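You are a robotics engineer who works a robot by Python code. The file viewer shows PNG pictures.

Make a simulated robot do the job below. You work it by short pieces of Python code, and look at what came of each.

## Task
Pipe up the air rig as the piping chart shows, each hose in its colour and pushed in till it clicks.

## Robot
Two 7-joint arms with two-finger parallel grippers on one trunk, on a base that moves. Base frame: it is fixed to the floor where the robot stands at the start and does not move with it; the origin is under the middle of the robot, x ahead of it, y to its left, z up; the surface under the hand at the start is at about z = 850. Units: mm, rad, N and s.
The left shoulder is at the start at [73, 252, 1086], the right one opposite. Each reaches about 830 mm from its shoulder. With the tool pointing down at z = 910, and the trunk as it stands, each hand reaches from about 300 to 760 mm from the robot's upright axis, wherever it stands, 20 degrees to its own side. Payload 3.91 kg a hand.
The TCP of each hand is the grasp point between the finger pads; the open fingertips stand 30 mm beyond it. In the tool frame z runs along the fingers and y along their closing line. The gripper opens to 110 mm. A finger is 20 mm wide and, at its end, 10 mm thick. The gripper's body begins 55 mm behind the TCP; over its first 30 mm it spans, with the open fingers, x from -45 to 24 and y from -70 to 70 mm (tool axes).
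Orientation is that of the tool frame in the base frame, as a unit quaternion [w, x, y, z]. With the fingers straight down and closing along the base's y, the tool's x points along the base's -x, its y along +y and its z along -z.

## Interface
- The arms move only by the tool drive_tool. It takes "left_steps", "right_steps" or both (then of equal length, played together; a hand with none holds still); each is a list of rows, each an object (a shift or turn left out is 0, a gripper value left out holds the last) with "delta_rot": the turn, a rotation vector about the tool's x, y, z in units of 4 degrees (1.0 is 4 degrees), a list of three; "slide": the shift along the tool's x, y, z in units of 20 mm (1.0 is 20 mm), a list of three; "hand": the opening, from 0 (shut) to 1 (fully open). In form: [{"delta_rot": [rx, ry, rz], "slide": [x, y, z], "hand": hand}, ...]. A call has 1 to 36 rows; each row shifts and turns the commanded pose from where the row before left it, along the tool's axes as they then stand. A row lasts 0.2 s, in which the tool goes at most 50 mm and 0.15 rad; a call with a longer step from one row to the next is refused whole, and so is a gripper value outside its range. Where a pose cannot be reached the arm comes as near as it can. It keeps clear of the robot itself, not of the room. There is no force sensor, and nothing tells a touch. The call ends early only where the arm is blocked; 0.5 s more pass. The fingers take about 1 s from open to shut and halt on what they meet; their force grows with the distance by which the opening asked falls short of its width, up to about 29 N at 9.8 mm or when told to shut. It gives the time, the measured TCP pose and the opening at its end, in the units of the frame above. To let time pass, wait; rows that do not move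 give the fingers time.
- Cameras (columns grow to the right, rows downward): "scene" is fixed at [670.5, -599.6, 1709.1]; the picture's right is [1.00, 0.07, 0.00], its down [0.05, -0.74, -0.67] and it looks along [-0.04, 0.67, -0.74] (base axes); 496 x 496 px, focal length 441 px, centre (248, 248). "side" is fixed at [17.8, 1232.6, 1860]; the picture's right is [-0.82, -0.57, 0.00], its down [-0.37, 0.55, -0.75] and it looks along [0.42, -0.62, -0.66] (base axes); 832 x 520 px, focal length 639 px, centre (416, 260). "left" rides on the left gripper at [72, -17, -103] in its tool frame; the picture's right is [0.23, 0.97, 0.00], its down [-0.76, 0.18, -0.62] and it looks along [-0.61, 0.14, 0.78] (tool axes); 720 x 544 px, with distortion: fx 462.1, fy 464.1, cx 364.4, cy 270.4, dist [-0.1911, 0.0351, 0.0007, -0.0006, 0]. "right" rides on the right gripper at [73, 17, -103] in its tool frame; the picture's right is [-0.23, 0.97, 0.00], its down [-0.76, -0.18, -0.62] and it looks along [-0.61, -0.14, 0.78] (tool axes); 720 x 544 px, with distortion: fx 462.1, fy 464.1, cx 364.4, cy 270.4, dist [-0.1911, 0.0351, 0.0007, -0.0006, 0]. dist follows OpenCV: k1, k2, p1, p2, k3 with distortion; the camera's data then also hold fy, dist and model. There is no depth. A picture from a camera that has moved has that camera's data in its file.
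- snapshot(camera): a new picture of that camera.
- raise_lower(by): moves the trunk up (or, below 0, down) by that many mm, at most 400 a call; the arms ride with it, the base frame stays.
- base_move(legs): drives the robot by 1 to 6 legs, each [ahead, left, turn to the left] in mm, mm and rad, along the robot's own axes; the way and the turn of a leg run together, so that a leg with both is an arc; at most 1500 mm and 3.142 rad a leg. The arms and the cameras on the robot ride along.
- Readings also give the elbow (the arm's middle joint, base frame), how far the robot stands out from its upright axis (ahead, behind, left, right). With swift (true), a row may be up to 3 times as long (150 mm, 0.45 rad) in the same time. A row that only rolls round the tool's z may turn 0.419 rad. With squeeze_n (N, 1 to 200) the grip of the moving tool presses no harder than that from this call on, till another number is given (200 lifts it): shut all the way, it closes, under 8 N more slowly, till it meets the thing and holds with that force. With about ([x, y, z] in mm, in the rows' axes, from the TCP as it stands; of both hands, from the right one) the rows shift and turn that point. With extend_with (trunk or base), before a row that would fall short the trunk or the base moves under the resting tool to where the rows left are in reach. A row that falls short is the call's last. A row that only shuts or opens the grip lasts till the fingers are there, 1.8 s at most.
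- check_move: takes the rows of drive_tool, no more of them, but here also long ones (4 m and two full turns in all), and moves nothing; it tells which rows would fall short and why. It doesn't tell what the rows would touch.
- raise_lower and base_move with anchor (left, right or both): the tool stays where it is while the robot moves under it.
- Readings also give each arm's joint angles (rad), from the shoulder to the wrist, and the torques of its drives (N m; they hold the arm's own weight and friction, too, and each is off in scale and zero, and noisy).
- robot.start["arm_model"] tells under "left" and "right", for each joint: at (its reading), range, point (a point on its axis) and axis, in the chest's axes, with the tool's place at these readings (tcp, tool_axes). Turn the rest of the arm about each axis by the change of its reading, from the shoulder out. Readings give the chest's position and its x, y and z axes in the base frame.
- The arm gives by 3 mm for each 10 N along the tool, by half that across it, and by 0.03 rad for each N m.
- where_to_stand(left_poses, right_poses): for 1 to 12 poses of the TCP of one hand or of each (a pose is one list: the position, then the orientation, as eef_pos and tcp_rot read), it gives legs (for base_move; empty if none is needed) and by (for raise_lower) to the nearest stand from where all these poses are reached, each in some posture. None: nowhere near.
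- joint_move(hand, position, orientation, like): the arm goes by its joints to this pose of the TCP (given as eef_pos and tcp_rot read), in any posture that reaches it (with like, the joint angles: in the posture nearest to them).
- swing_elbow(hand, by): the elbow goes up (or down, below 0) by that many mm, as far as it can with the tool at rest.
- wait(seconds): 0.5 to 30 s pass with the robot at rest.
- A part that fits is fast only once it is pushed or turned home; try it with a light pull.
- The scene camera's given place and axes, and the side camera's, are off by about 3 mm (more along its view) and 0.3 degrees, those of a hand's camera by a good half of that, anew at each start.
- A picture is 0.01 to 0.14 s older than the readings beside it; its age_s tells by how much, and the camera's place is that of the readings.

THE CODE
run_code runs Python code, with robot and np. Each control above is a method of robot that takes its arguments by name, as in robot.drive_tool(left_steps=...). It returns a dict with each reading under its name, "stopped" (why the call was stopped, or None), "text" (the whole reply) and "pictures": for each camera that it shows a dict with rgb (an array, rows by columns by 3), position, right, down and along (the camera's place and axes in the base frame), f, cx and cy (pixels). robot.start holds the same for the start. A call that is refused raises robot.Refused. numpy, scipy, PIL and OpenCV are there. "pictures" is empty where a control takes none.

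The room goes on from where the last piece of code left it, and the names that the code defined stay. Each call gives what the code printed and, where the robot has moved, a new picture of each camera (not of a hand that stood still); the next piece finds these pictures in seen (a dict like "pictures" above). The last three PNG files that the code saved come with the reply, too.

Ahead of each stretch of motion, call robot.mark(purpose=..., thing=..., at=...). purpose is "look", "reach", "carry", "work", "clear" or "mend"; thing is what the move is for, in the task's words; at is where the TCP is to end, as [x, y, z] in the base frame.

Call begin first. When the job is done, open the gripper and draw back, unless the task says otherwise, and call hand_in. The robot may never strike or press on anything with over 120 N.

Request:
begin()

```text
The code runs in /workdir/runs/start0.
t: 0.0
left_eef_pos: [410.2, 432.0, 1160.7]
left_tcp_rot: [-0.001, 0.001, 1.0, -0.001]
left_gripper_width: 110.0
left_joint angles: [0.401, 2.147, 0.494, 1.714, 2.196, -1.766, 0.393]
left_joint torques: [8.21, 15.23, 7.04, -5.6, 0.02, -0.11, -0.09]
left_elbow: [125.6, 519.7, 1271.2]
right_eef_pos: [430.7, 32.9, 1184.1]
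right_tcp_rot: [0.0, 0.0, 1.0, 0.0]
right_gripper_width: 110.0
right_joint angles: [2.571, 0.047, -1.262, 1.333, -1.164, 1.97, -1.698]
right_joint torques: [16.44, 3.44, 8.51, -2.66, 0.14, -0.03, 0.2]
right_elbow: [366.2, -241.2, 1240.8]
trunk travel left (down, up): [-350.0, 164.0]
robot x, y, heading: [-0.0, -2.1, -0.003]
stands out: [478.0, 306.0, 601.0, 316.0]
chest position: [56.1, -0.5, 1095.3]
chest axes: [[0.8595, 0.0, -0.5112], [0.0, 1.0, 0.0], [0.5112, 0.0, 0.8595]]
at 0 s; pictures: scene, right, left, side
```

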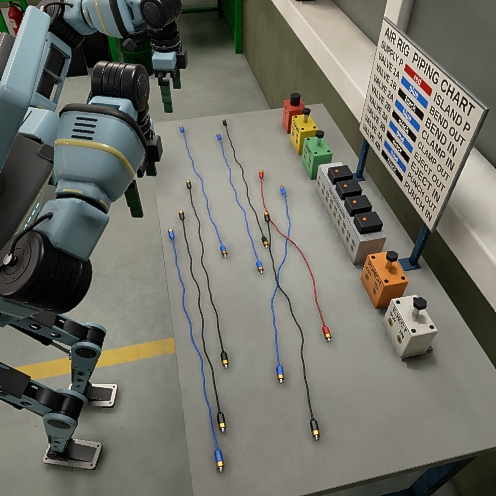

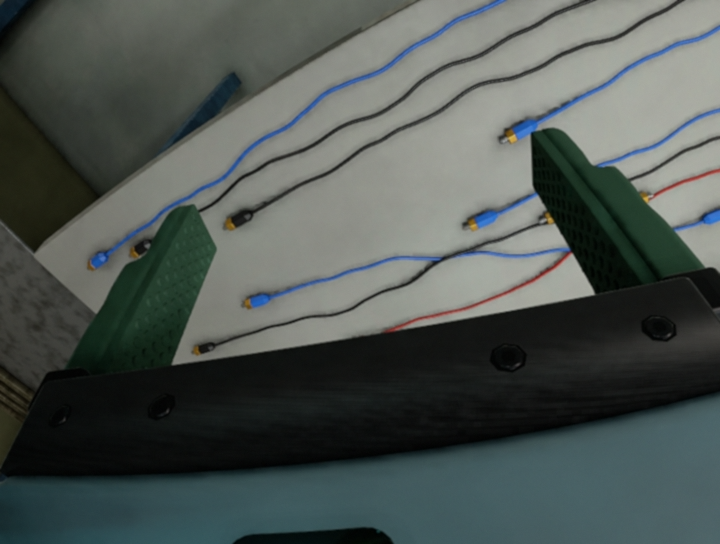

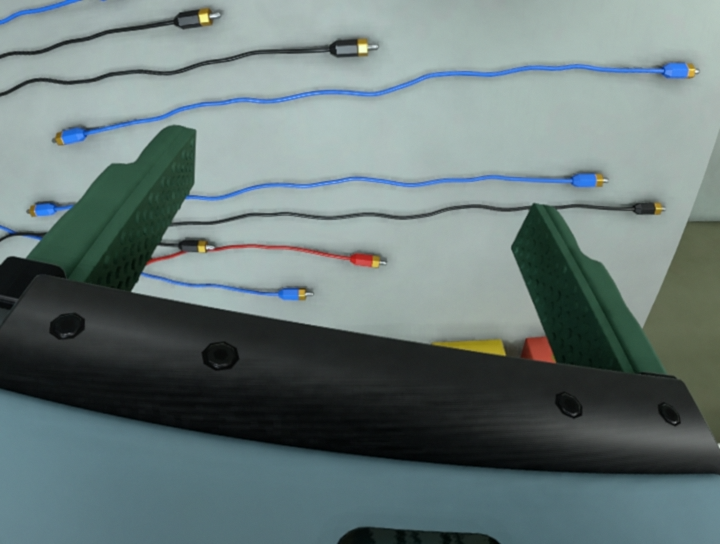

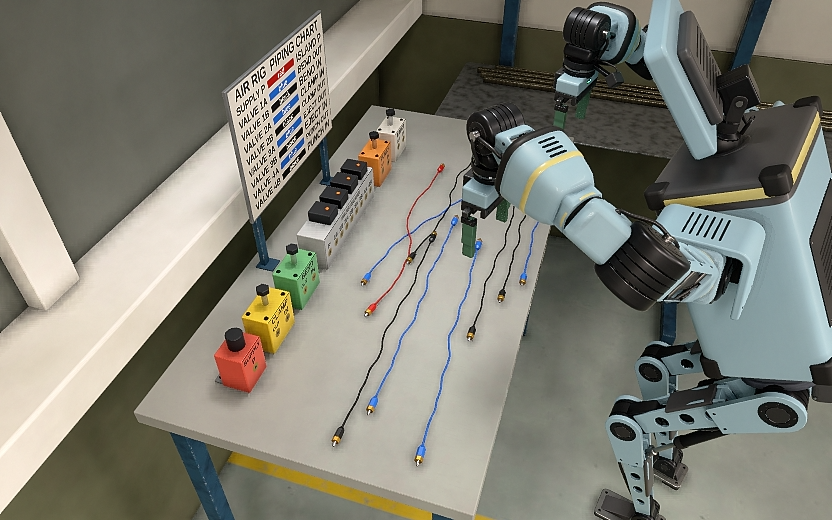

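```python
from PIL import Image
import cv2, os
print(os.getcwd())
P=robot.start['pictures']
for k,v in P.items():
    print(k,{a:(b if a!='rgb' else b.shape) for a,b in v.items()})
print({k:v for k,v in robot.start.items() if k not in('pictures','text')})
def crop(pic,box,s,name):
    im=Image.fromarray(pic['rgb'] if isinstance(pic,dict) else pic).crop(box)
    im=im.resize((int(im.width*s),int(im.height*s)),Image.BICUBIC); im.save(name); return im
crop(P['scene'],(340,0,496,250),5,'a.png')
crop(P['side'],(200,0,350,230),5,'b.png')
crop(P['side'],(200,90,430,410),4,'c.png')
```

```text
/workdir/runs/start0
scene {'position': array([ 670.5, -599.6, 1709.1]), 'right': array([0.9979, 0.0653, 0.    ]), 'down': array([ 0.0483, -0.7372, -0.6739]), 'along': array([-0.044 ,  0.6725, -0.7388]), 'f': 440.9, 'cx': 248.0, 'cy': 248.0, 'age_s': 0.051, 'rgb': (496, 496, 3)}
right {'position': array([ 358.9,   51.3, 1288.2]), 'right': array([ 0.227 ,  0.9739, -0.    ]), 'down': array([ 0.7615, -0.1775,  0.6235]), 'along': array([ 0.6072, -0.1415, -0.7819]), 'f': 462.1, 'cx': 364.4, 'cy': 270.4, 'fy': 464.1, 'dist': array([-0.1911,  0.0351,  0.0007, -0.0006,  0.    ]), 'model': 'radial', 'age_s': 0.022, 'rgb': (544, 720, 3)}
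left {'position': array([ 337.3,  415.5, 1263.2]), 'right': array([-2.268e-01,  9.739e-01,  5.000e-04]), 'down': array([0.7619, 0.1771, 0.623 ]), 'along': array([ 0.6067,  0.1416, -0.7822]), 'f': 462.1, 'cx': 364.4, 'cy': 270.4, 'fy': 464.1, 'dist': array([-0.1911,  0.0351,  0.0007, -0.0006,  0.    ]), 'model': 'radial', 'age_s': 0.022, 'rgb': (544, 720, 3)}
side {'position': array([  17.8, 1232.6, 1860. ]), 'right': array([-0.8249, -0.5653,  0.    ]), 'down': array([-0.3745,  0.5465, -0.749 ]), 'along': array([ 0.4235, -0.6179, -0.6625]), 'f': 638.7, 'cx': 416.0, 'cy': 260.0, 'age_s': 0.053, 'rgb': (520, 832, 3)}
{'stopped': None, 't': 0.0, 'left_eef_pos': [410.2, 432.0, 1160.7], 'left_tcp_rot': [-0.001, 0.001, 1.0, -0.001], 'left_gripper_width': 110.0, 'left_joint angles': [0.401, 2.147, 0.494, 1.714, 2.196, -1.766, 0.393], 'left_joint torques': [8.21, 15.23, 7.04, -5.6, 0.02, -0.11, -0.09], 'left_elbow': [125.6, 519.7, 1271.2], 'right_eef_pos': [430.7, 32.9, 1184.1], 'right_tcp_rot': [0.0, 0.0, 1.0, 0.0], 'right_gripper_width': 110.0, 'right_joint angles': [2.571, 0.047, -1.262, 1.333, -1.164, 1.97, -1.698], 'right_joint torques': [16.44, 3.44, 8.51, -2.66, 0.14, -0.03, 0.2], 'right_elbow': [366.2, -241.2, 1240.8], 'trunk travel left (down, up)': [-350.0, 164.0], 'robot x, y, heading': [-0.0, -2.1, -0.003], 'stands out': [478.0, 306.0, 601.0, 316.0], 'chest position': [56.1, -0.5, 1095.3], 'chest axes': [[0.8595, 0.0, -0.5112], [0.0, 1.0, 0.0], [0.5112, 0.0, 0.8595]], 'arm_model': {'left': {'at': [0.40055, 2.1471, 0.49393, 1.71409, 2.19528, -1.76645, 0.3934], 'range': [[-1.15192, 2.96706], [-0.40143, 2.56563], [-2.56563, 2.56563], [0.03491, 2.51327], [-2.86234, 2.86234], [-2.00713, 2.00713], [-3.00197, 3.00197]], 'point': [[20.0, 182.0, 0.0], [20.0, 252.0, 0.0], [-1.2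, 335.7, 50.1], [-31.0, 523.3, 188.3], [32.2, 510.2, 268.2], [174.2, 431.7, 399.9], [202.3, 431.7, 352.6]], 'axis': [[0.0, -1.0, 0.0], [0.9208, 0.0, 0.3899], [0.2125, -0.8385, -0.5018], [0.7244, 0.4798, -0.4949], [-0.6794, 0.3755, -0.6304], [-0.3289, -0.9238, -0.1958], [-0.5113, 0.0, 0.8594]], 'slides': [False, False, False, False, False, False, False], 'tcp': [271.3, 431.7, 236.6], 'tool_axes': [[-0.8594, -0.0006, -0.5113], [-0.0006, 1.0, -0.0003], [0.5113, 0.0, -0.8594]]}, 'right': {'at': [2.57052, 0.04695, -1.26135, 1.33308, -1.16431, 1.97048, -1.69873], 'range': [[-1.15192, 2.96706], [-0.40143, 2.56563], [-2.56563, 2.56563], [0.03491, 2.51327], [-2.86234, 2.86234], [-2.00713, 2.00713], [-3.00197, 3.00197]], 'point': [[20.0, -182.0, 0.0], [20.0, -252.0, 0.0], [73.9, -256.7, 83.9], [192.7, -239.1, 285.7], [200.4, -157.3, 347.6], [179.9, 33.5, 430.0], [208.0, 33.5, 382.7]], 'axis': [[0.0, -1.0, 0.0], [0.8413, 0.0, -0.5406], [0.54, -0.0469, 0.8404], [-0.8091, -0.3043, 0.5028], [-0.0984, 0.9136, 0.3945], [-0.8521, 0.1273, -0.5076], [0.5118, 0.0001, -0.8591]], 'slides': [False, False, False, False, False, False, False], 'tcp': [277.1, 33.5, 266.8], 'tool_axes': [[-0.8591, -0.0002, -0.5118], [-0.0002, 1.0, 0.0], [0.5118, 0.0001, -0.8591]]}}}
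at 0 s; pictures: a.png, b.png, c.png
```

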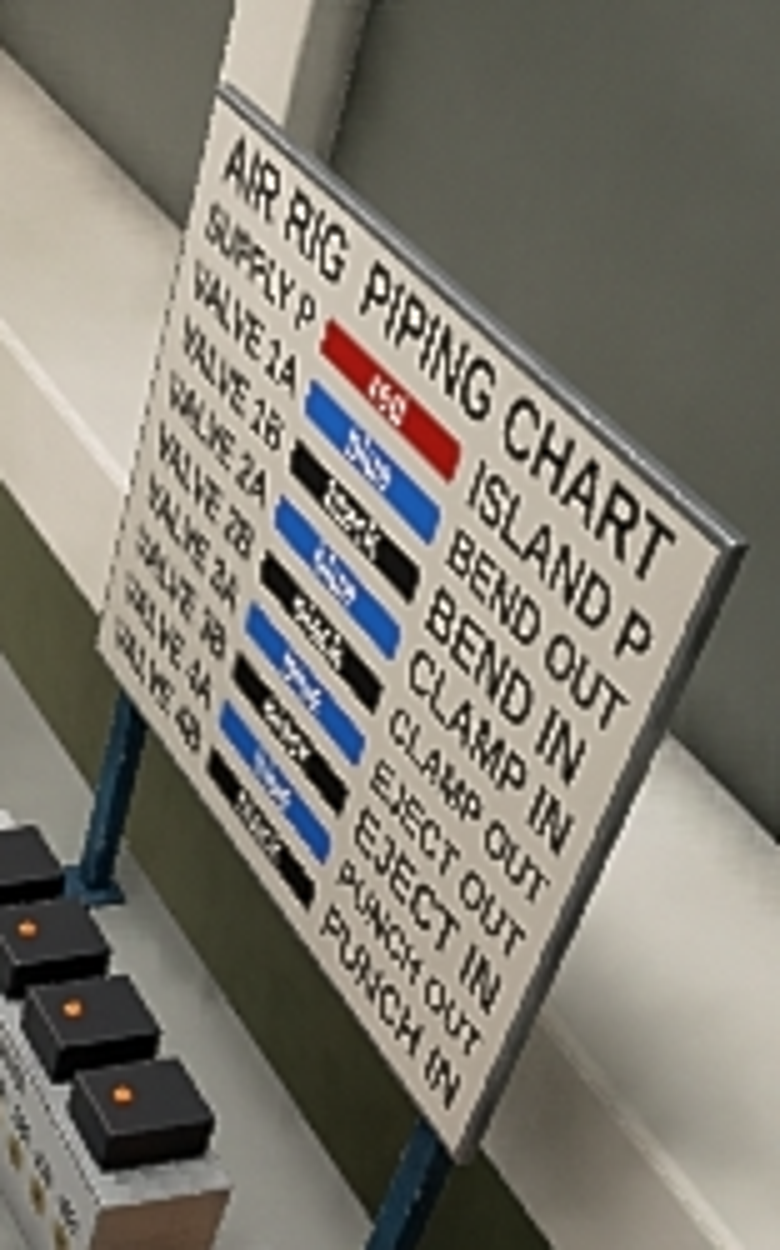

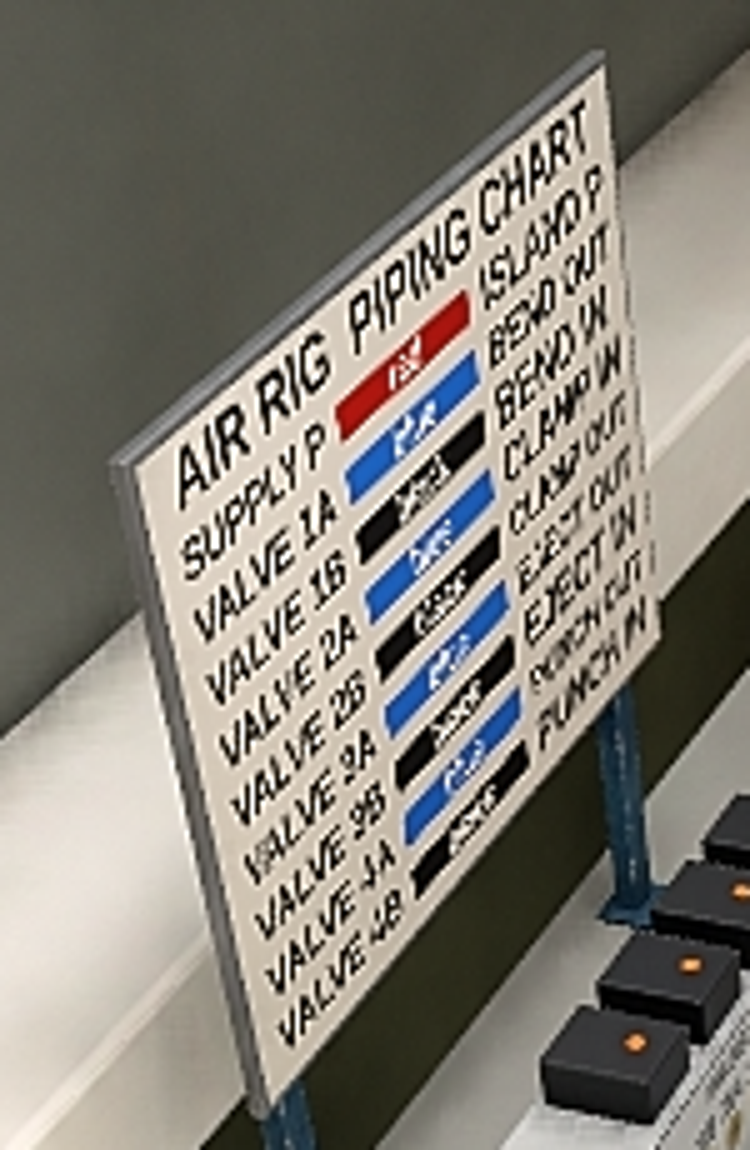

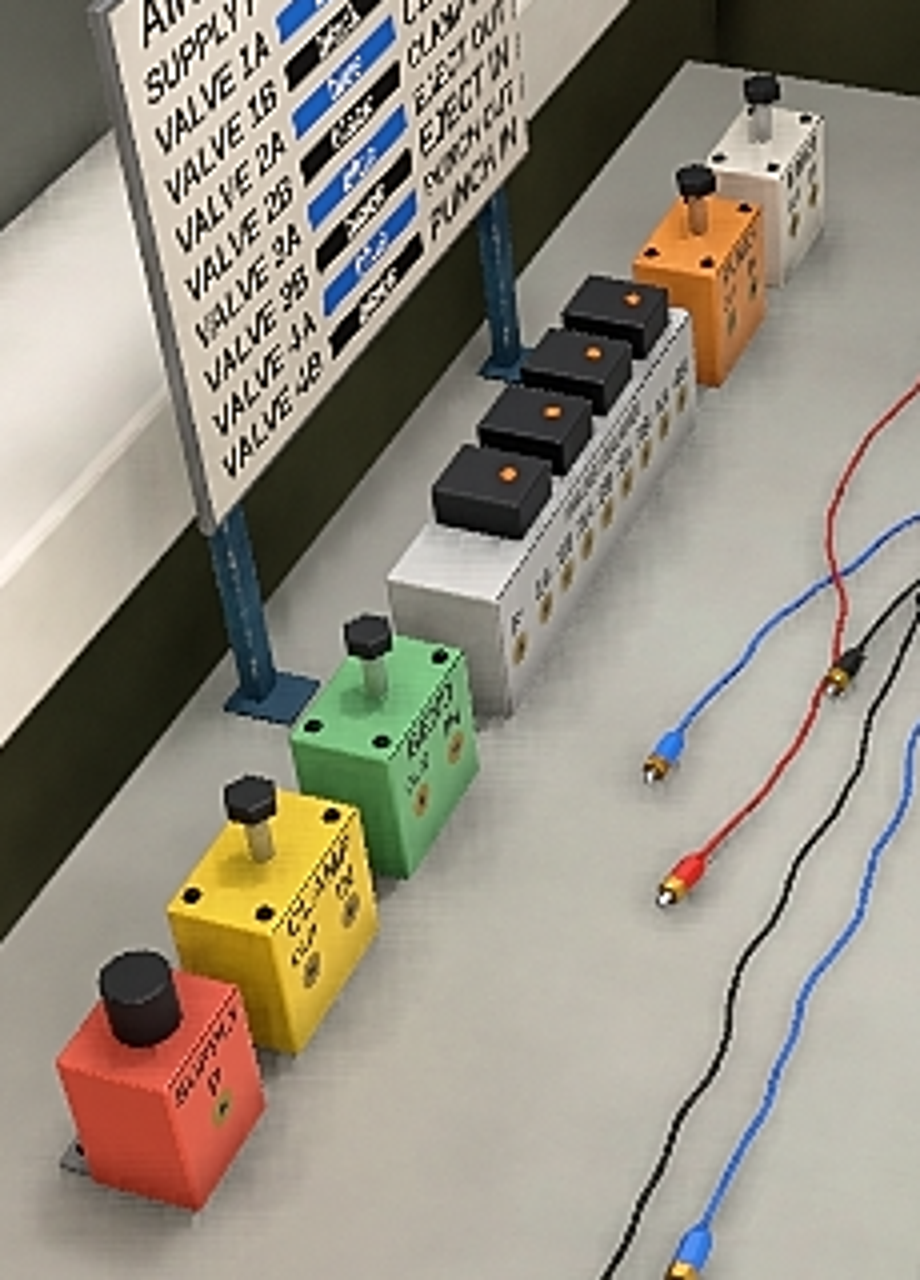

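```python
from scipy.spatial.transform import Rotation as Rot
np.set_printoptions(precision=2,suppress=True,linewidth=160)
def camR(c):
    R=np.array([c['right'],c['down'],c['along']],float)
    U,S,Vt=np.linalg.svd(R); return U@Vt
def Kd(c):
    return np.array([[c['f'],0,c['cx']],[0,c.get('fy',c['f']),c['cy']],[0,0,1.]]), np.array(c.get('dist',np.zeros(5)),float)
def proj(c,X):
    X=np.atleast_2d(np.array(X,float)); K,d=Kd(c)
    Y=(X-c['position'])@camR(c).T
    return cv2.projectPoints(Y,np.zeros(3),np.zeros(3),K,d)[0].reshape(-1,2)
def ray(c,uv):
    K,d=Kd(c)
    n=cv2.undistortPointsIter(np.array(uv,float).reshape(1,1,2),K,d,None,None,(cv2.TERM_CRITERIA_COUNT|cv2.TERM_CRITERIA_EPS,100,1e-9)).ravel()
    v=camR(c).T@np.array([n[0],n[1],1]); return v/np.linalg.norm(v)
def onplane(c,uv,val,ax=2):
    v=ray(c,uv); p=np.array(c['position'],float); return p+v*(val-p[ax])/v[ax]
def tri(obs):
    A=np.zeros((3,3));b=np.zeros(3)
    for c,uv in obs:
        v=ray(c,uv);M=np.eye(3)-np.outer(v,v);A+=M;b+=M@c['position']
    X=np.linalg.solve(A,b)
    return X,[float(np.linalg.norm(np.cross(X-c['position'],ray(c,uv)))) for c,uv in obs]
crop(P['scene'],(270,80,450,370),4,'a.png')
crop(P['scene'],(150,100,350,490),3.5,'b.png')
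crop(P['side'],(310,140,560,480),4,'c.png')
```

```text
at 0 s; pictures: a.png, b.png, c.png
```

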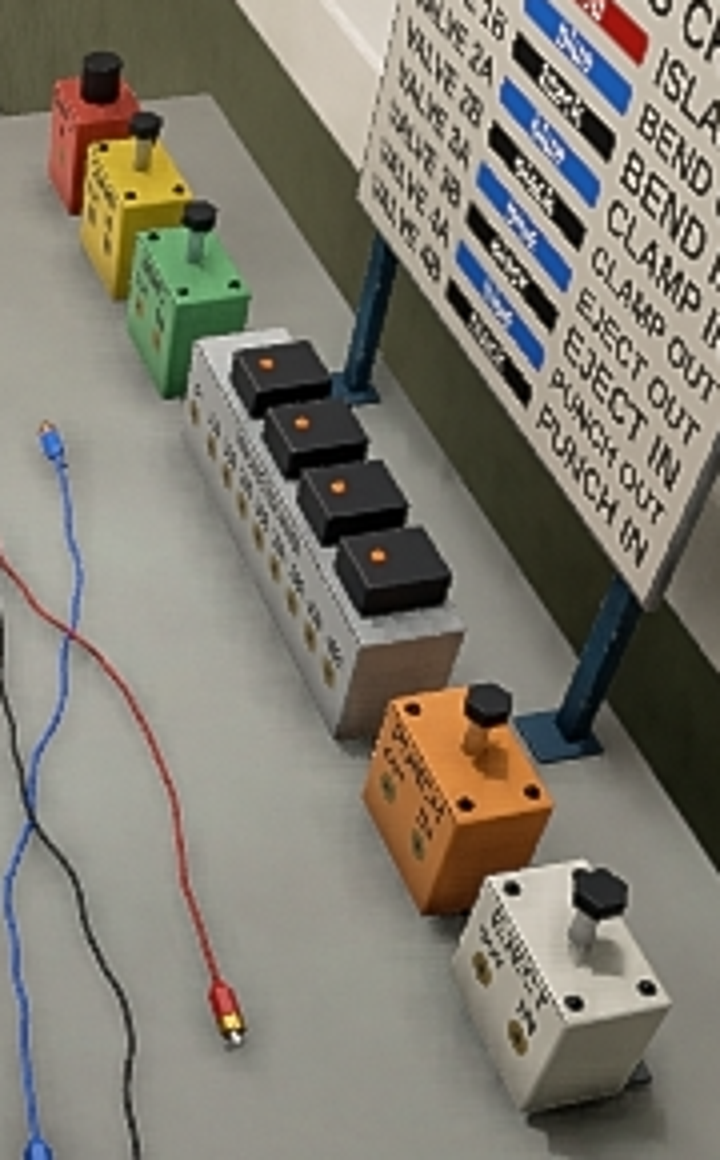

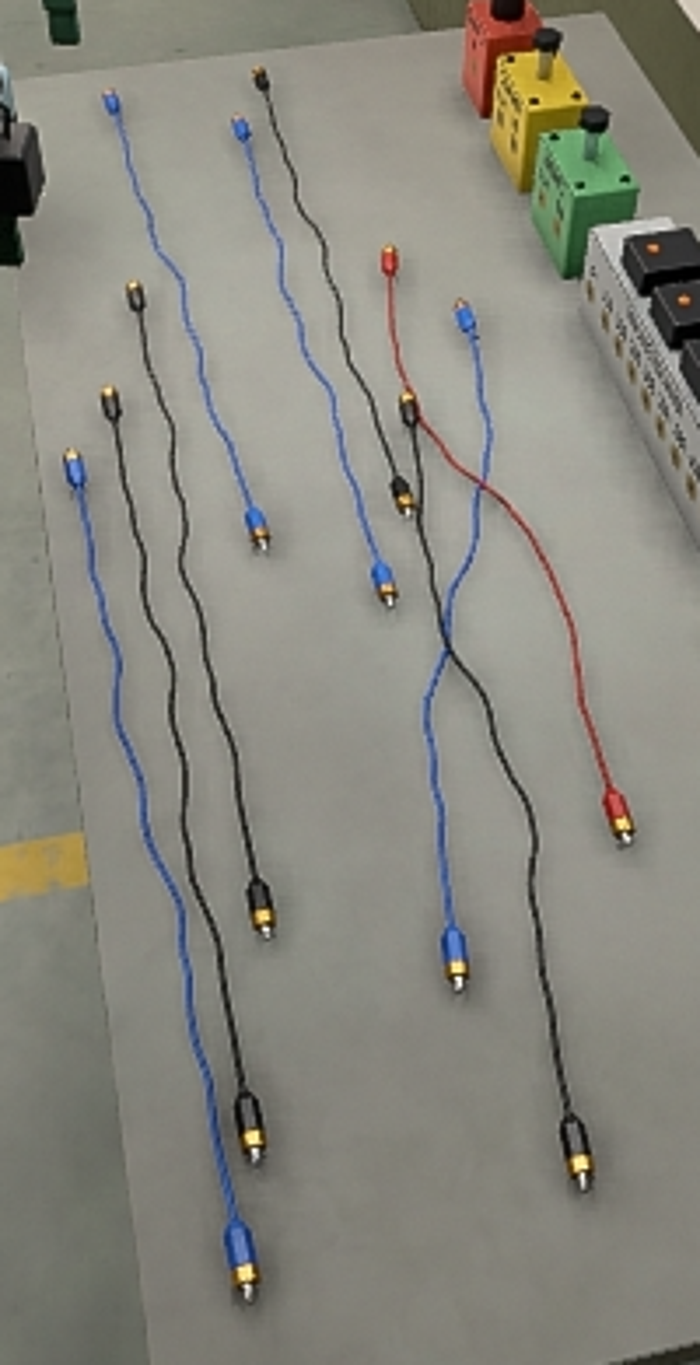

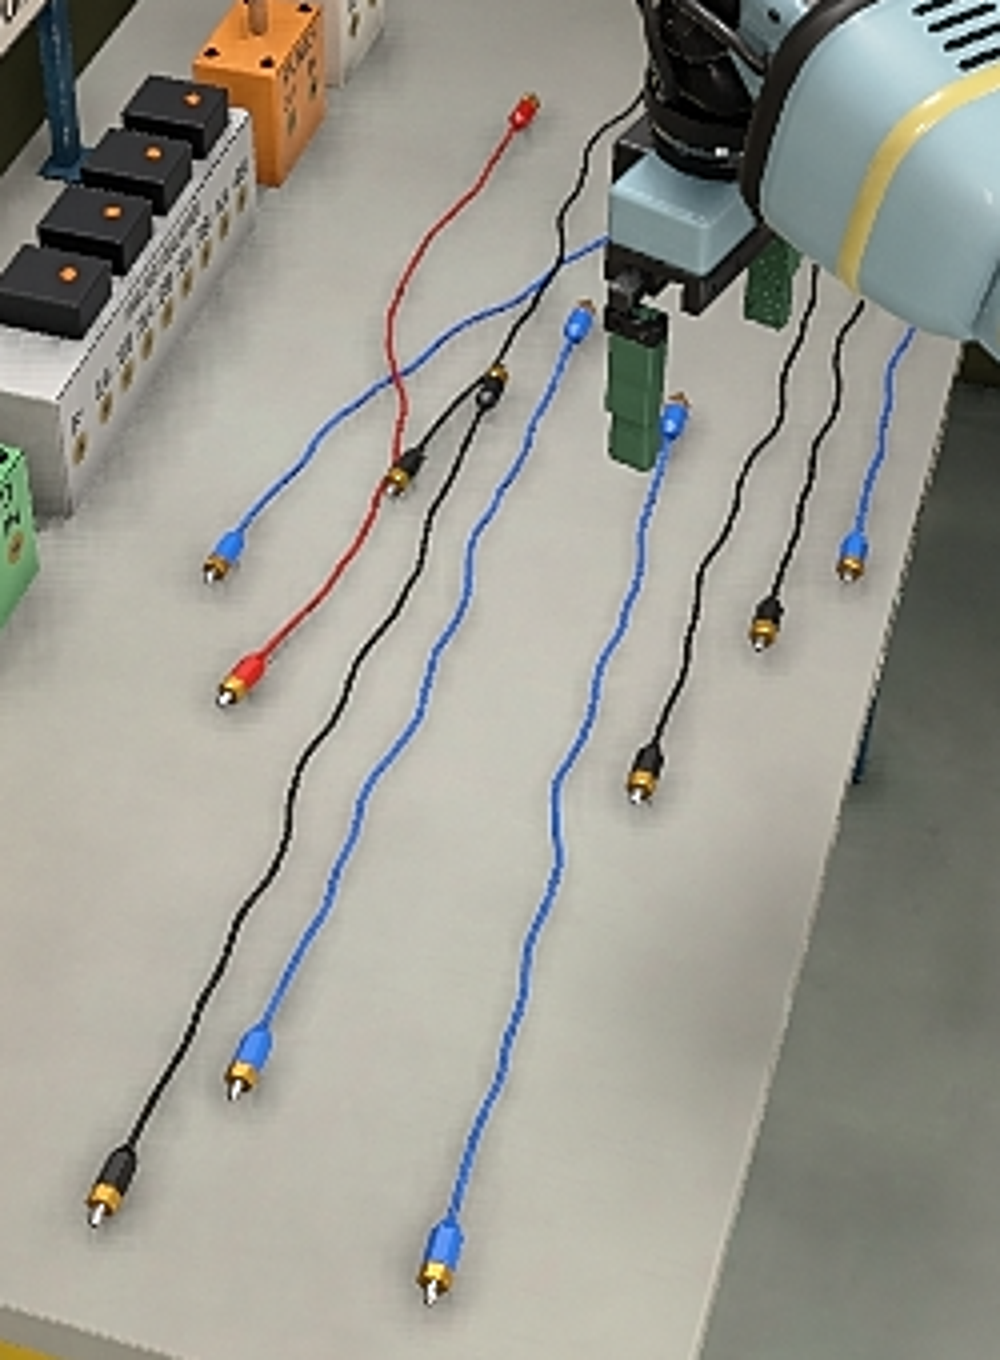

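```python
sc,sd,L0,R0=P['scene'],P['side'],P['left'],P['right']
def A(u,v): return (270+u/4,80+v/4)
def C(u,v): return (200+u/4,90+v/4)
pts={'P':(A(195,412),C(520,648)),'1A':(A(212,445),C(545,608)),'4B':(A(329,671),C(681,400)),'4A':(A(311,637),C(665,425)),
'bendL':(A(142,311),C(421,800)),'bendR':(A(160,340),C(456,748)),'clL':(A(93,214),C(312,970)),'clR':(A(108,241),C(350,911)),
'puL':(A(388,788),C(731,320)),'puR':(A(418,845),C(753,287)),'ejL':(A(481,968),C(795,222)),'ejR':(A(517,1035),C(815,193)),
'dot1':(A(266,364),C(508,474)),'dot4':(A(378,555),C(631,299))}
for k,(a,c) in pts.items(): print(k,*tri([(sc,a),(sd,c)]))
def B(u,v): return (150+u/3.5,100+v/3.5)
def D(u,v): return (310+u/4,140+v/4)
for k,(a,c,l) in {'b1':(B(112,104),D(443,1245),(676,70)),'b2':(B(241,130),D(251,1050),(585,179)),'red':(B(389,264),D(246,670),(362,260)),'b3':(B(465,320),D(227,548),(289,294))}.items():
    print(k,*tri([(sc,a),(sd,c),(L0,l)]))
def ortho(c,z,x0=300,x1=950,y0=-450,y1=800,s=1):
    ys=np.arange(y1,y0,-1/s); xs=np.arange(x1,x0,-1/s)
    Y,X=np.meshgrid(ys,xs); pt=np.stack([X,Y,np.full_like(X,z)],-1).reshape(-1,3)
    uv=fproj(c,pt).reshape(X.shape+(2,)).astype(np.float32)
    return cv2.remap(c['rgb'],uv[...,0]-.5,uv[...,1]-.5,cv2.INTER_CUBIC)
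def fproj(c,X):
    K,d=Kd(c); Y=(np.atleast_2d(X)-c['position'])@camR(c).T
    x=Y[:,0]/Y[:,2];y=Y[:,1]/Y[:,2];r2=x*x+y*y
    k=1+d[0]*r2+d[1]*r2**2
    xd=x*k+2*d[2]*x*y+d[3]*(r2+2*x*x); yd=y*k+d[2]*(r2+2*y*y)+2*d[3]*x*y
    uv=np.stack([K[0,0]*xd+K[0,2],K[1,1]*yd+K[1,2]],-1); uv[(Y[:,2]<=0)|(r2>2.5)]=-1000
    return uv
def grid(im,x0=300,x1=950,y0=-450,y1=800,s=1,step=100):
    im=im.copy()
    for x in range(int(np.ceil(x0/step))*step,x1,step):
        r=int((x1-x)*s); im[r,::4]=(255,255,0); cv2.putText(im,str(x),(2,r-2),0,0.4,(255,0,0),1)
    for y in range(int(np.ceil(y0/step))*step,y1,step):
        r=min(int((y1-y)*s),im.shape[1]-1); im[::4,r]=(255,255,0); cv2.putText(im,str(y),(r+2,12),0,0.4,(255,0,0),1)
    return im
Image.fromarray(grid(ortho(sc,855))).save('a.png')
Image.fromarray(grid(ortho(sd,855))).save('b.png')
Image.fromarray(grid(ortho(L0,855))).save('c.png')
```

```text
P [813.87 418.17 889.78] [4.016624314745233, 4.016624314745125]
1A [824.71 382.12 889.84] [4.3409086725423816, 4.3409086725426596]
4B [887.89 167.82 889.23] [4.46070077052639, 4.460700770526409]
4A [878.97 196.34 889.8 ] [4.451591941351977, 4.451591941351966]
bendL [778.67 543.3  886.43] [4.185984650709301, 4.185984650709391]
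bendR [790.09 502.78 888.87] [2.933893465706166, 2.933893465705543]
clL [740.02 669.5  889.37] [3.210103197531464, 3.2101031975314154]
clR [751.67 629.1  890.72] [2.959616272529642, 2.959616272529227]
puL [914.95  75.17 889.94] [5.554233203665524, 5.554233203665291]
puR [927.16  33.6  889.96] [5.330258664566976, 5.330258664566923]
ejL [950.59 -49.62 891.76] [5.649070117955911, 5.649070117955754]
ejR [962.77 -90.77 891.59] [5.056287590006478, 5.056287590006432]
dot1 [850.86 372.82 970.99] [4.945743557814286, 4.9457435578143]
dot4 [905.5  189.46 971.52] [5.083189797384278, 5.0831897973840245]
b1 [357.   715.45 859.38] [2.9373910263122687, 4.911817258794952, 3.5051775586135188]
b2 [489.37 680.52 857.67] [2.74907109753722, 5.946361225983362, 3.8191466643113863]
red [643.13 483.1  856.76] [3.187585232071251, 6.416292265995829, 3.4311514256973026]
b3 [711.36 411.09 856.79] [3.506986325927375, 6.527253884076981, 3.2021457534111915]
Traceback (most recent call last):
  File "code3", line 33, in <module>
    Image.fromarray(grid(ortho(sc,855))).save('a.png')
                    ~~~~^^^^^^^^^^^^^^^
  File "code3", line 29, in grid
    r=int((x1-x)*s); im[r,::4]=(255,255,0); cv2.putText(im,str(x),(2,r-2),0,0.4,(255,0,0),1)
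                     ~~^^^^^^^
IndexError: index 650 is out of bounds for axis 0 with size 650
at 0 s; pictures: none, as the robot has not moved
```

```python
def grid(im,x0=300,x1=950,y0=-450,y1=800,s=1,step=100):
    im=im.copy()
    for x in range(int(np.ceil(x0/step))*step,int(x1),step):
        r=min(int((x1-x)*s),im.shape[0]-1); im[r,::4]=(255,255,0); cv2.putText(im,str(x),(2,r-2),0,0.4,(255,0,0),1)
    for y in range(int(np.ceil(y0/step))*step,int(y1),step):
        r=min(int((y1-y)*s),im.shape[1]-1); im[::4,r]=(255,255,0); cv2.putText(im,str(y),(r+2,12),0,0.4,(255,0,0),1)
    return im
box=dict(x0=250,x1=1100,y0=-400,y1=950)
Image.fromarray(grid(ortho(sc,856,**box),**box)).save('a.png')
Image.fromarray(grid(ortho(sd,856,**box),**box)).save('b.png')
Image.fromarray(grid(ortho(L0,856,**box),**box)).save('c.png')
```

```text
at 0 s; pictures: a.png, b.png, c.png
```

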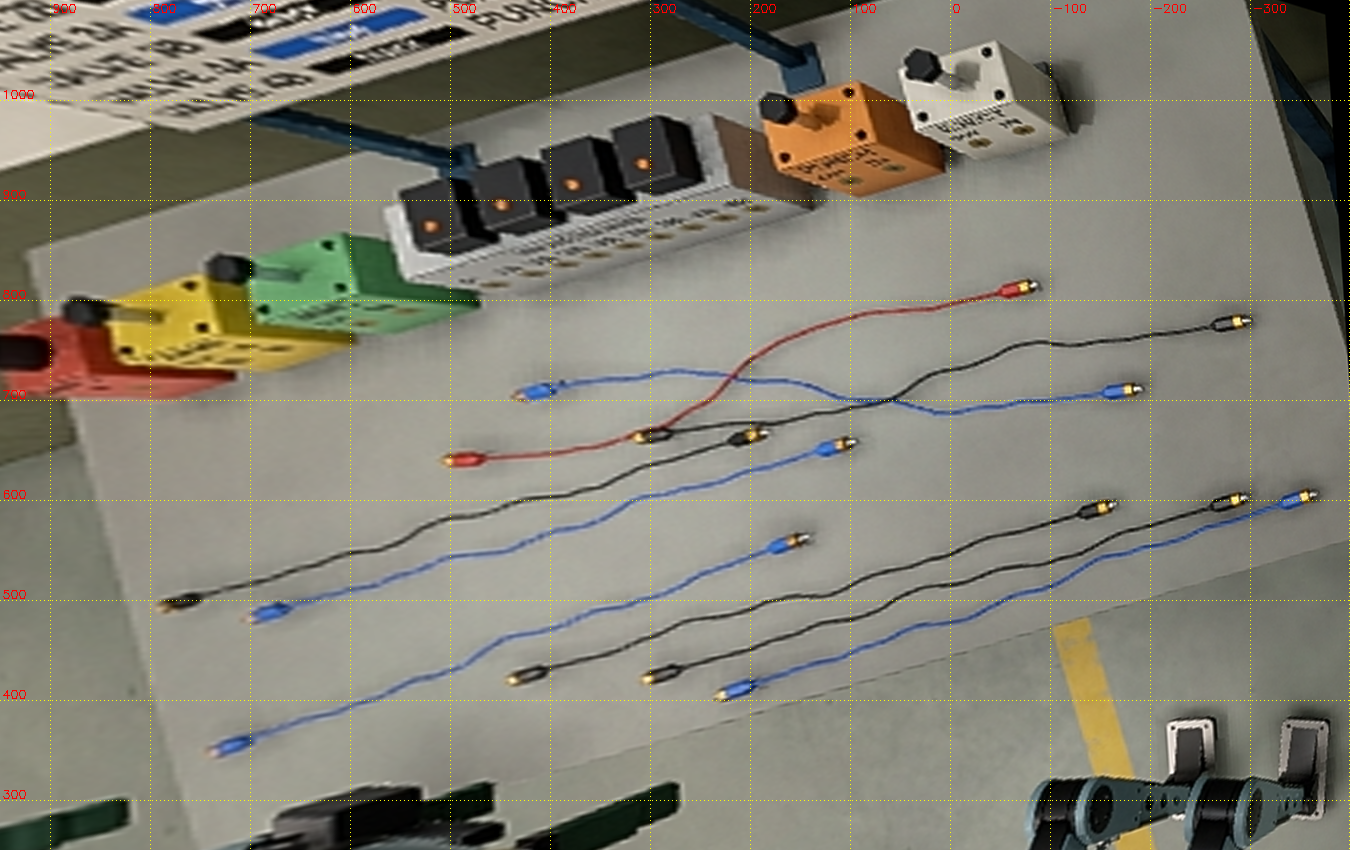

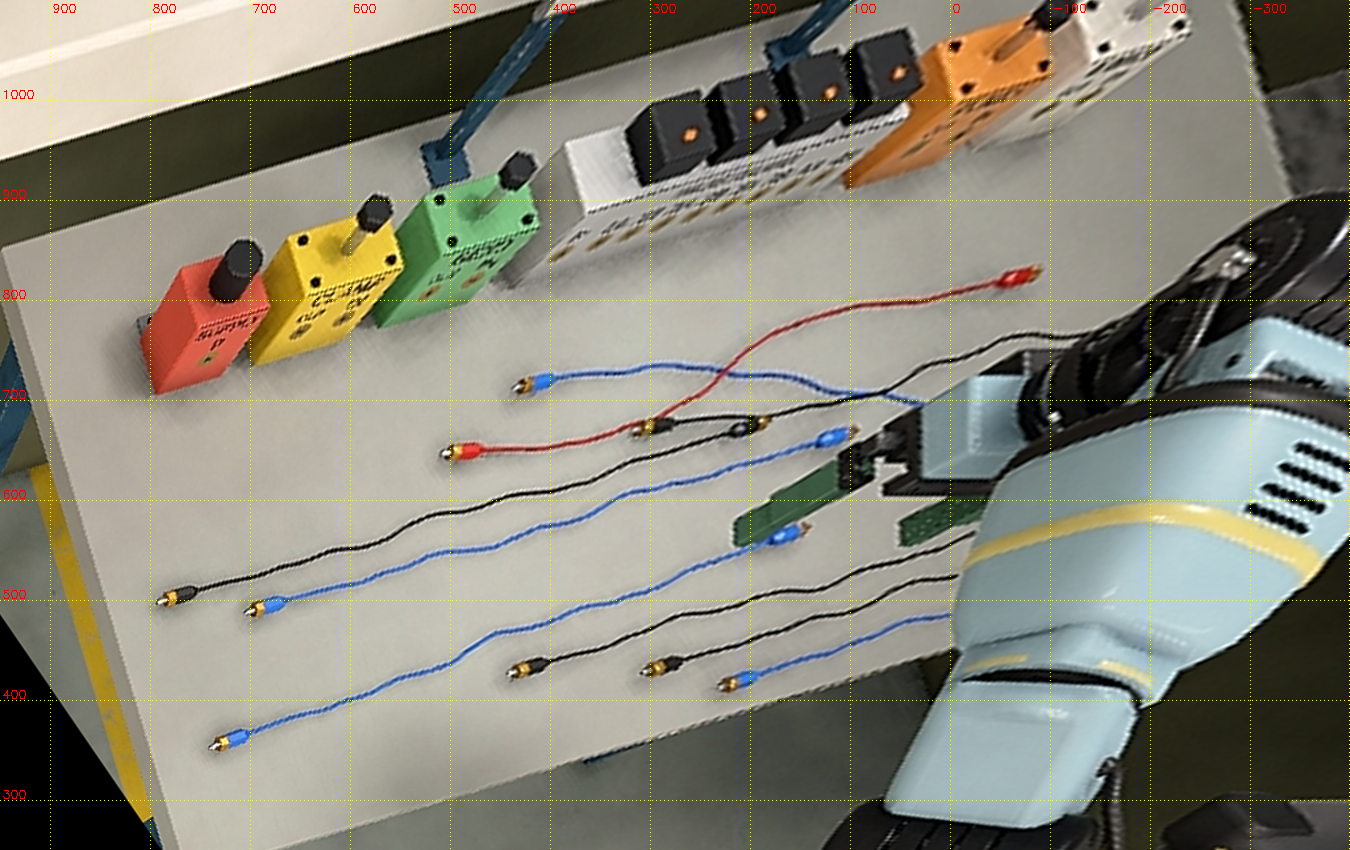

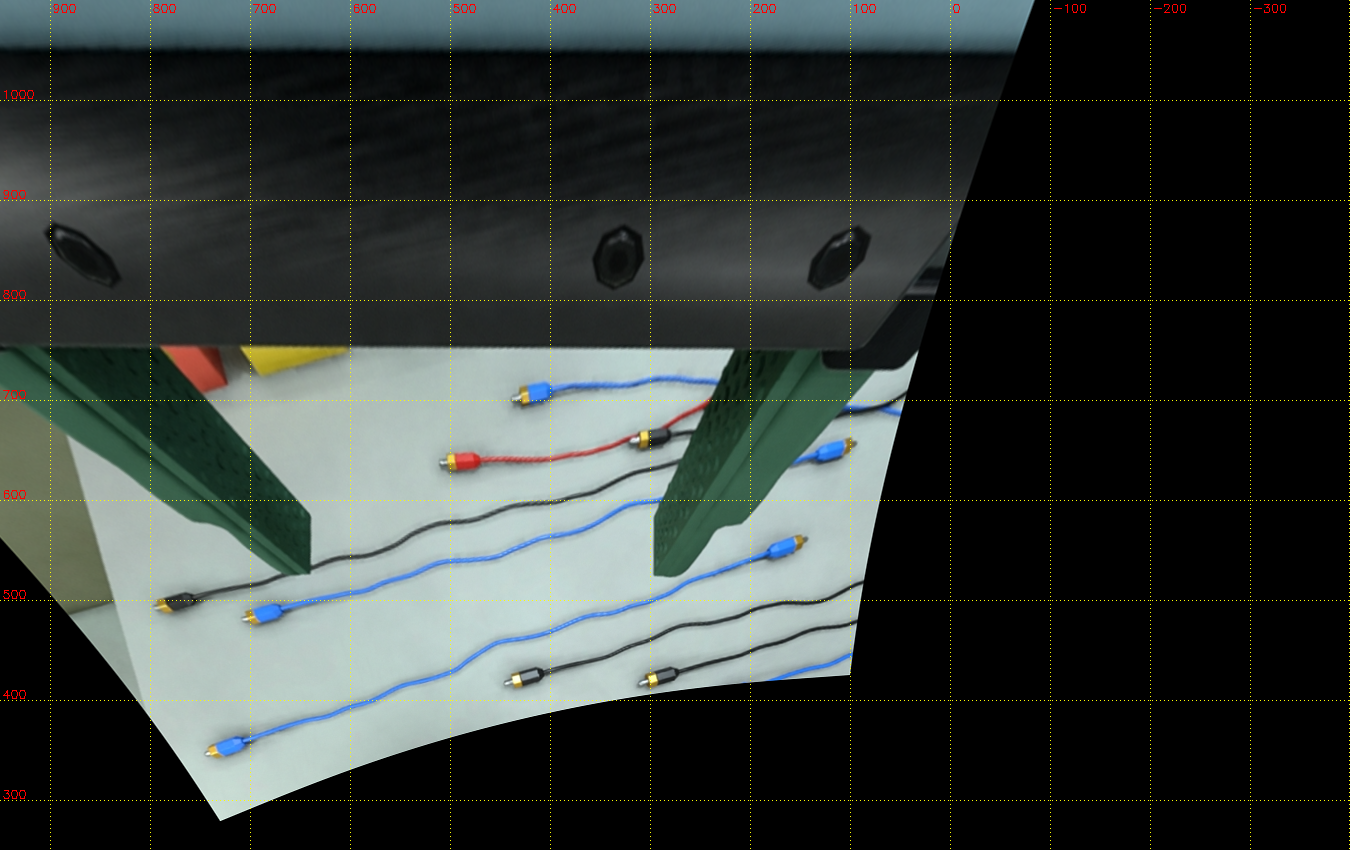

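```python
crop(L0,(160,0,400,70),6,'a.png')
b=dict(x0=395,x1=455,y0=260,y1=460,s=7)
Image.fromarray(grid(ortho(L0,857,**b),**b,step=10)).save('b.png')
crop(P['side'],(440,40,720,320),4,'c.png')
```

```text
at 0 s; pictures: a.png, b.png, c.png
```

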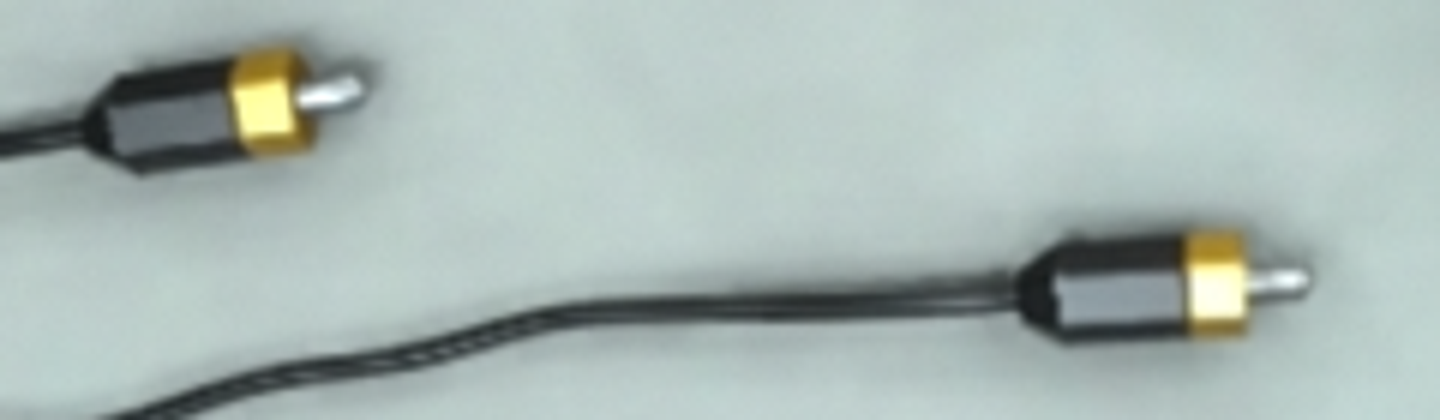

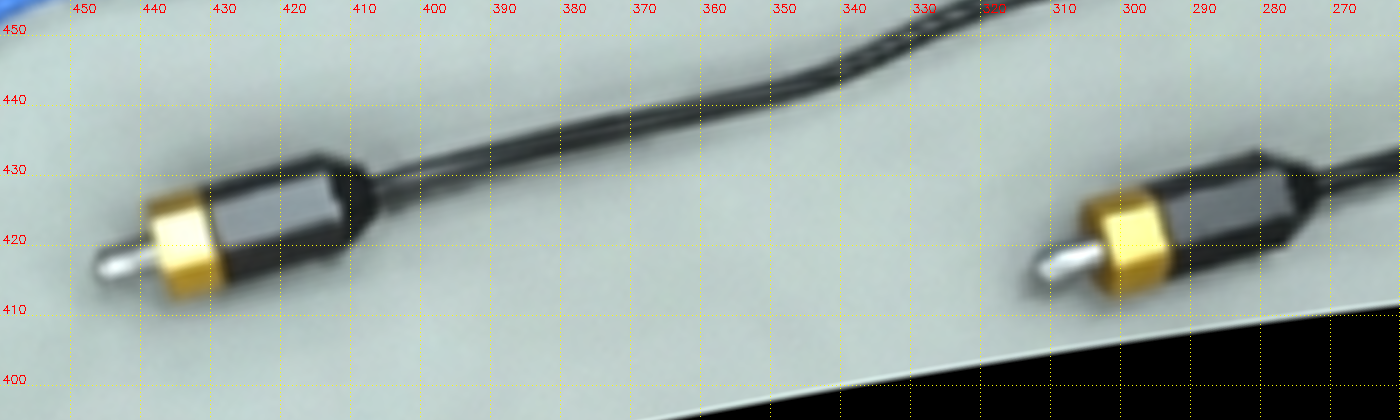

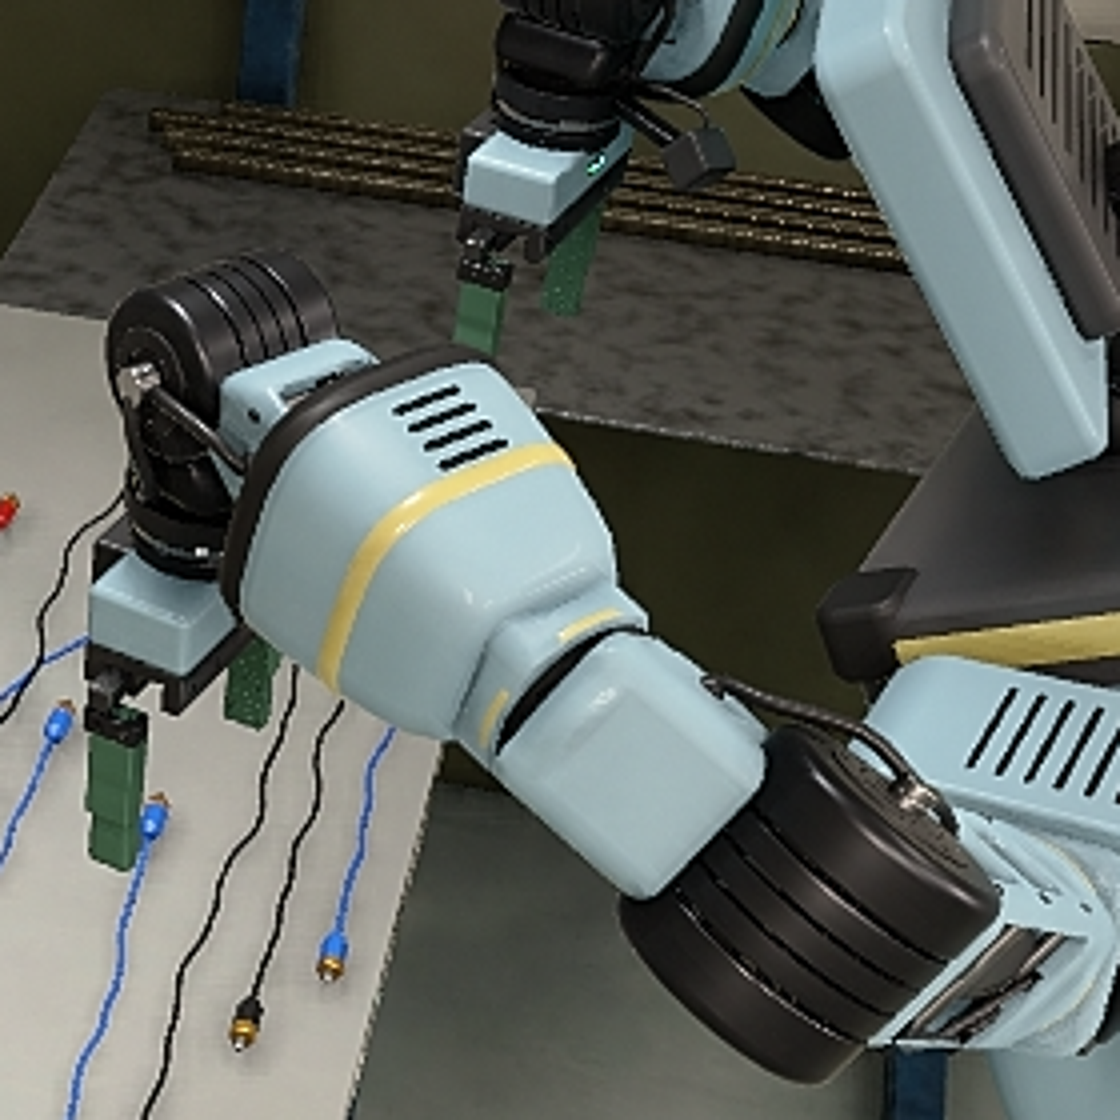

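```python
im=Image.new('RGB',(1400,700))
im.paste(crop(sc,(250,200,310,300),7,'a.png'),(0,0))
im.paste(crop(sd,(385,190,465,290),7,'a.png'),(430,0))
im.paste(crop(R0,(400,230,480,290),5,'a.png'),(1000,0))
im.paste(crop(L0,(150,220,230,280),5,'a.png'),(1000,350))
im.save('a.png')
crop(sd,(480,150,832,520),3,'b.png')
crop(sc,(0,200,220,496),4,'c.png')
for n,uv,y in [('knee L',(625,432),130),('knee R',(650,370),-70),('chest low',(706,378),130),('chest top front',(647,196),130),('hip',(790,412),130),('foot',(598,505),140)]:
    print(n,onplane(sd,uv,y,1))
for n,uv in [('footL',(117,395)),('footR',(101,455))]: print(n,onplane(sc,uv,0))
for n,uv in [('FL',(475,515)),('BL',(136,410)),('BR',(372,106)),('F',(547,232))]: print(n,onplane(sd,uv,850))
for n,uv in [('FL',(156,123)),('BL',(323,104)),('F',(193,495))]: print(n,onplane(sc,uv,850))
```

```text
knee L [106.38 130.   406.71]
knee R [118.93 -70.   449.3 ]
chest low [-11.09 130.   718.46]
chest top front [ 222.26  130.   1121.5 ]
hip [-182.42  130.    727.86]
foot [103.67 140.    37.15]
footL [ 95.08 122.86   0.  ]
footR [  97.08 -106.26    0.  ]
FL [225.5  757.93 850.  ]
BL [857.59 941.43 850.  ]
BR [1213.67 -256.95  850.  ]
F [451.98  17.12 850.  ]
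FL [253.44 761.61 850.  ]
BL [852.65 931.45 850.  ]
F [ 561.65 -406.18  850.  ]
at 0 s; pictures: a.png, b.png, c.png
```

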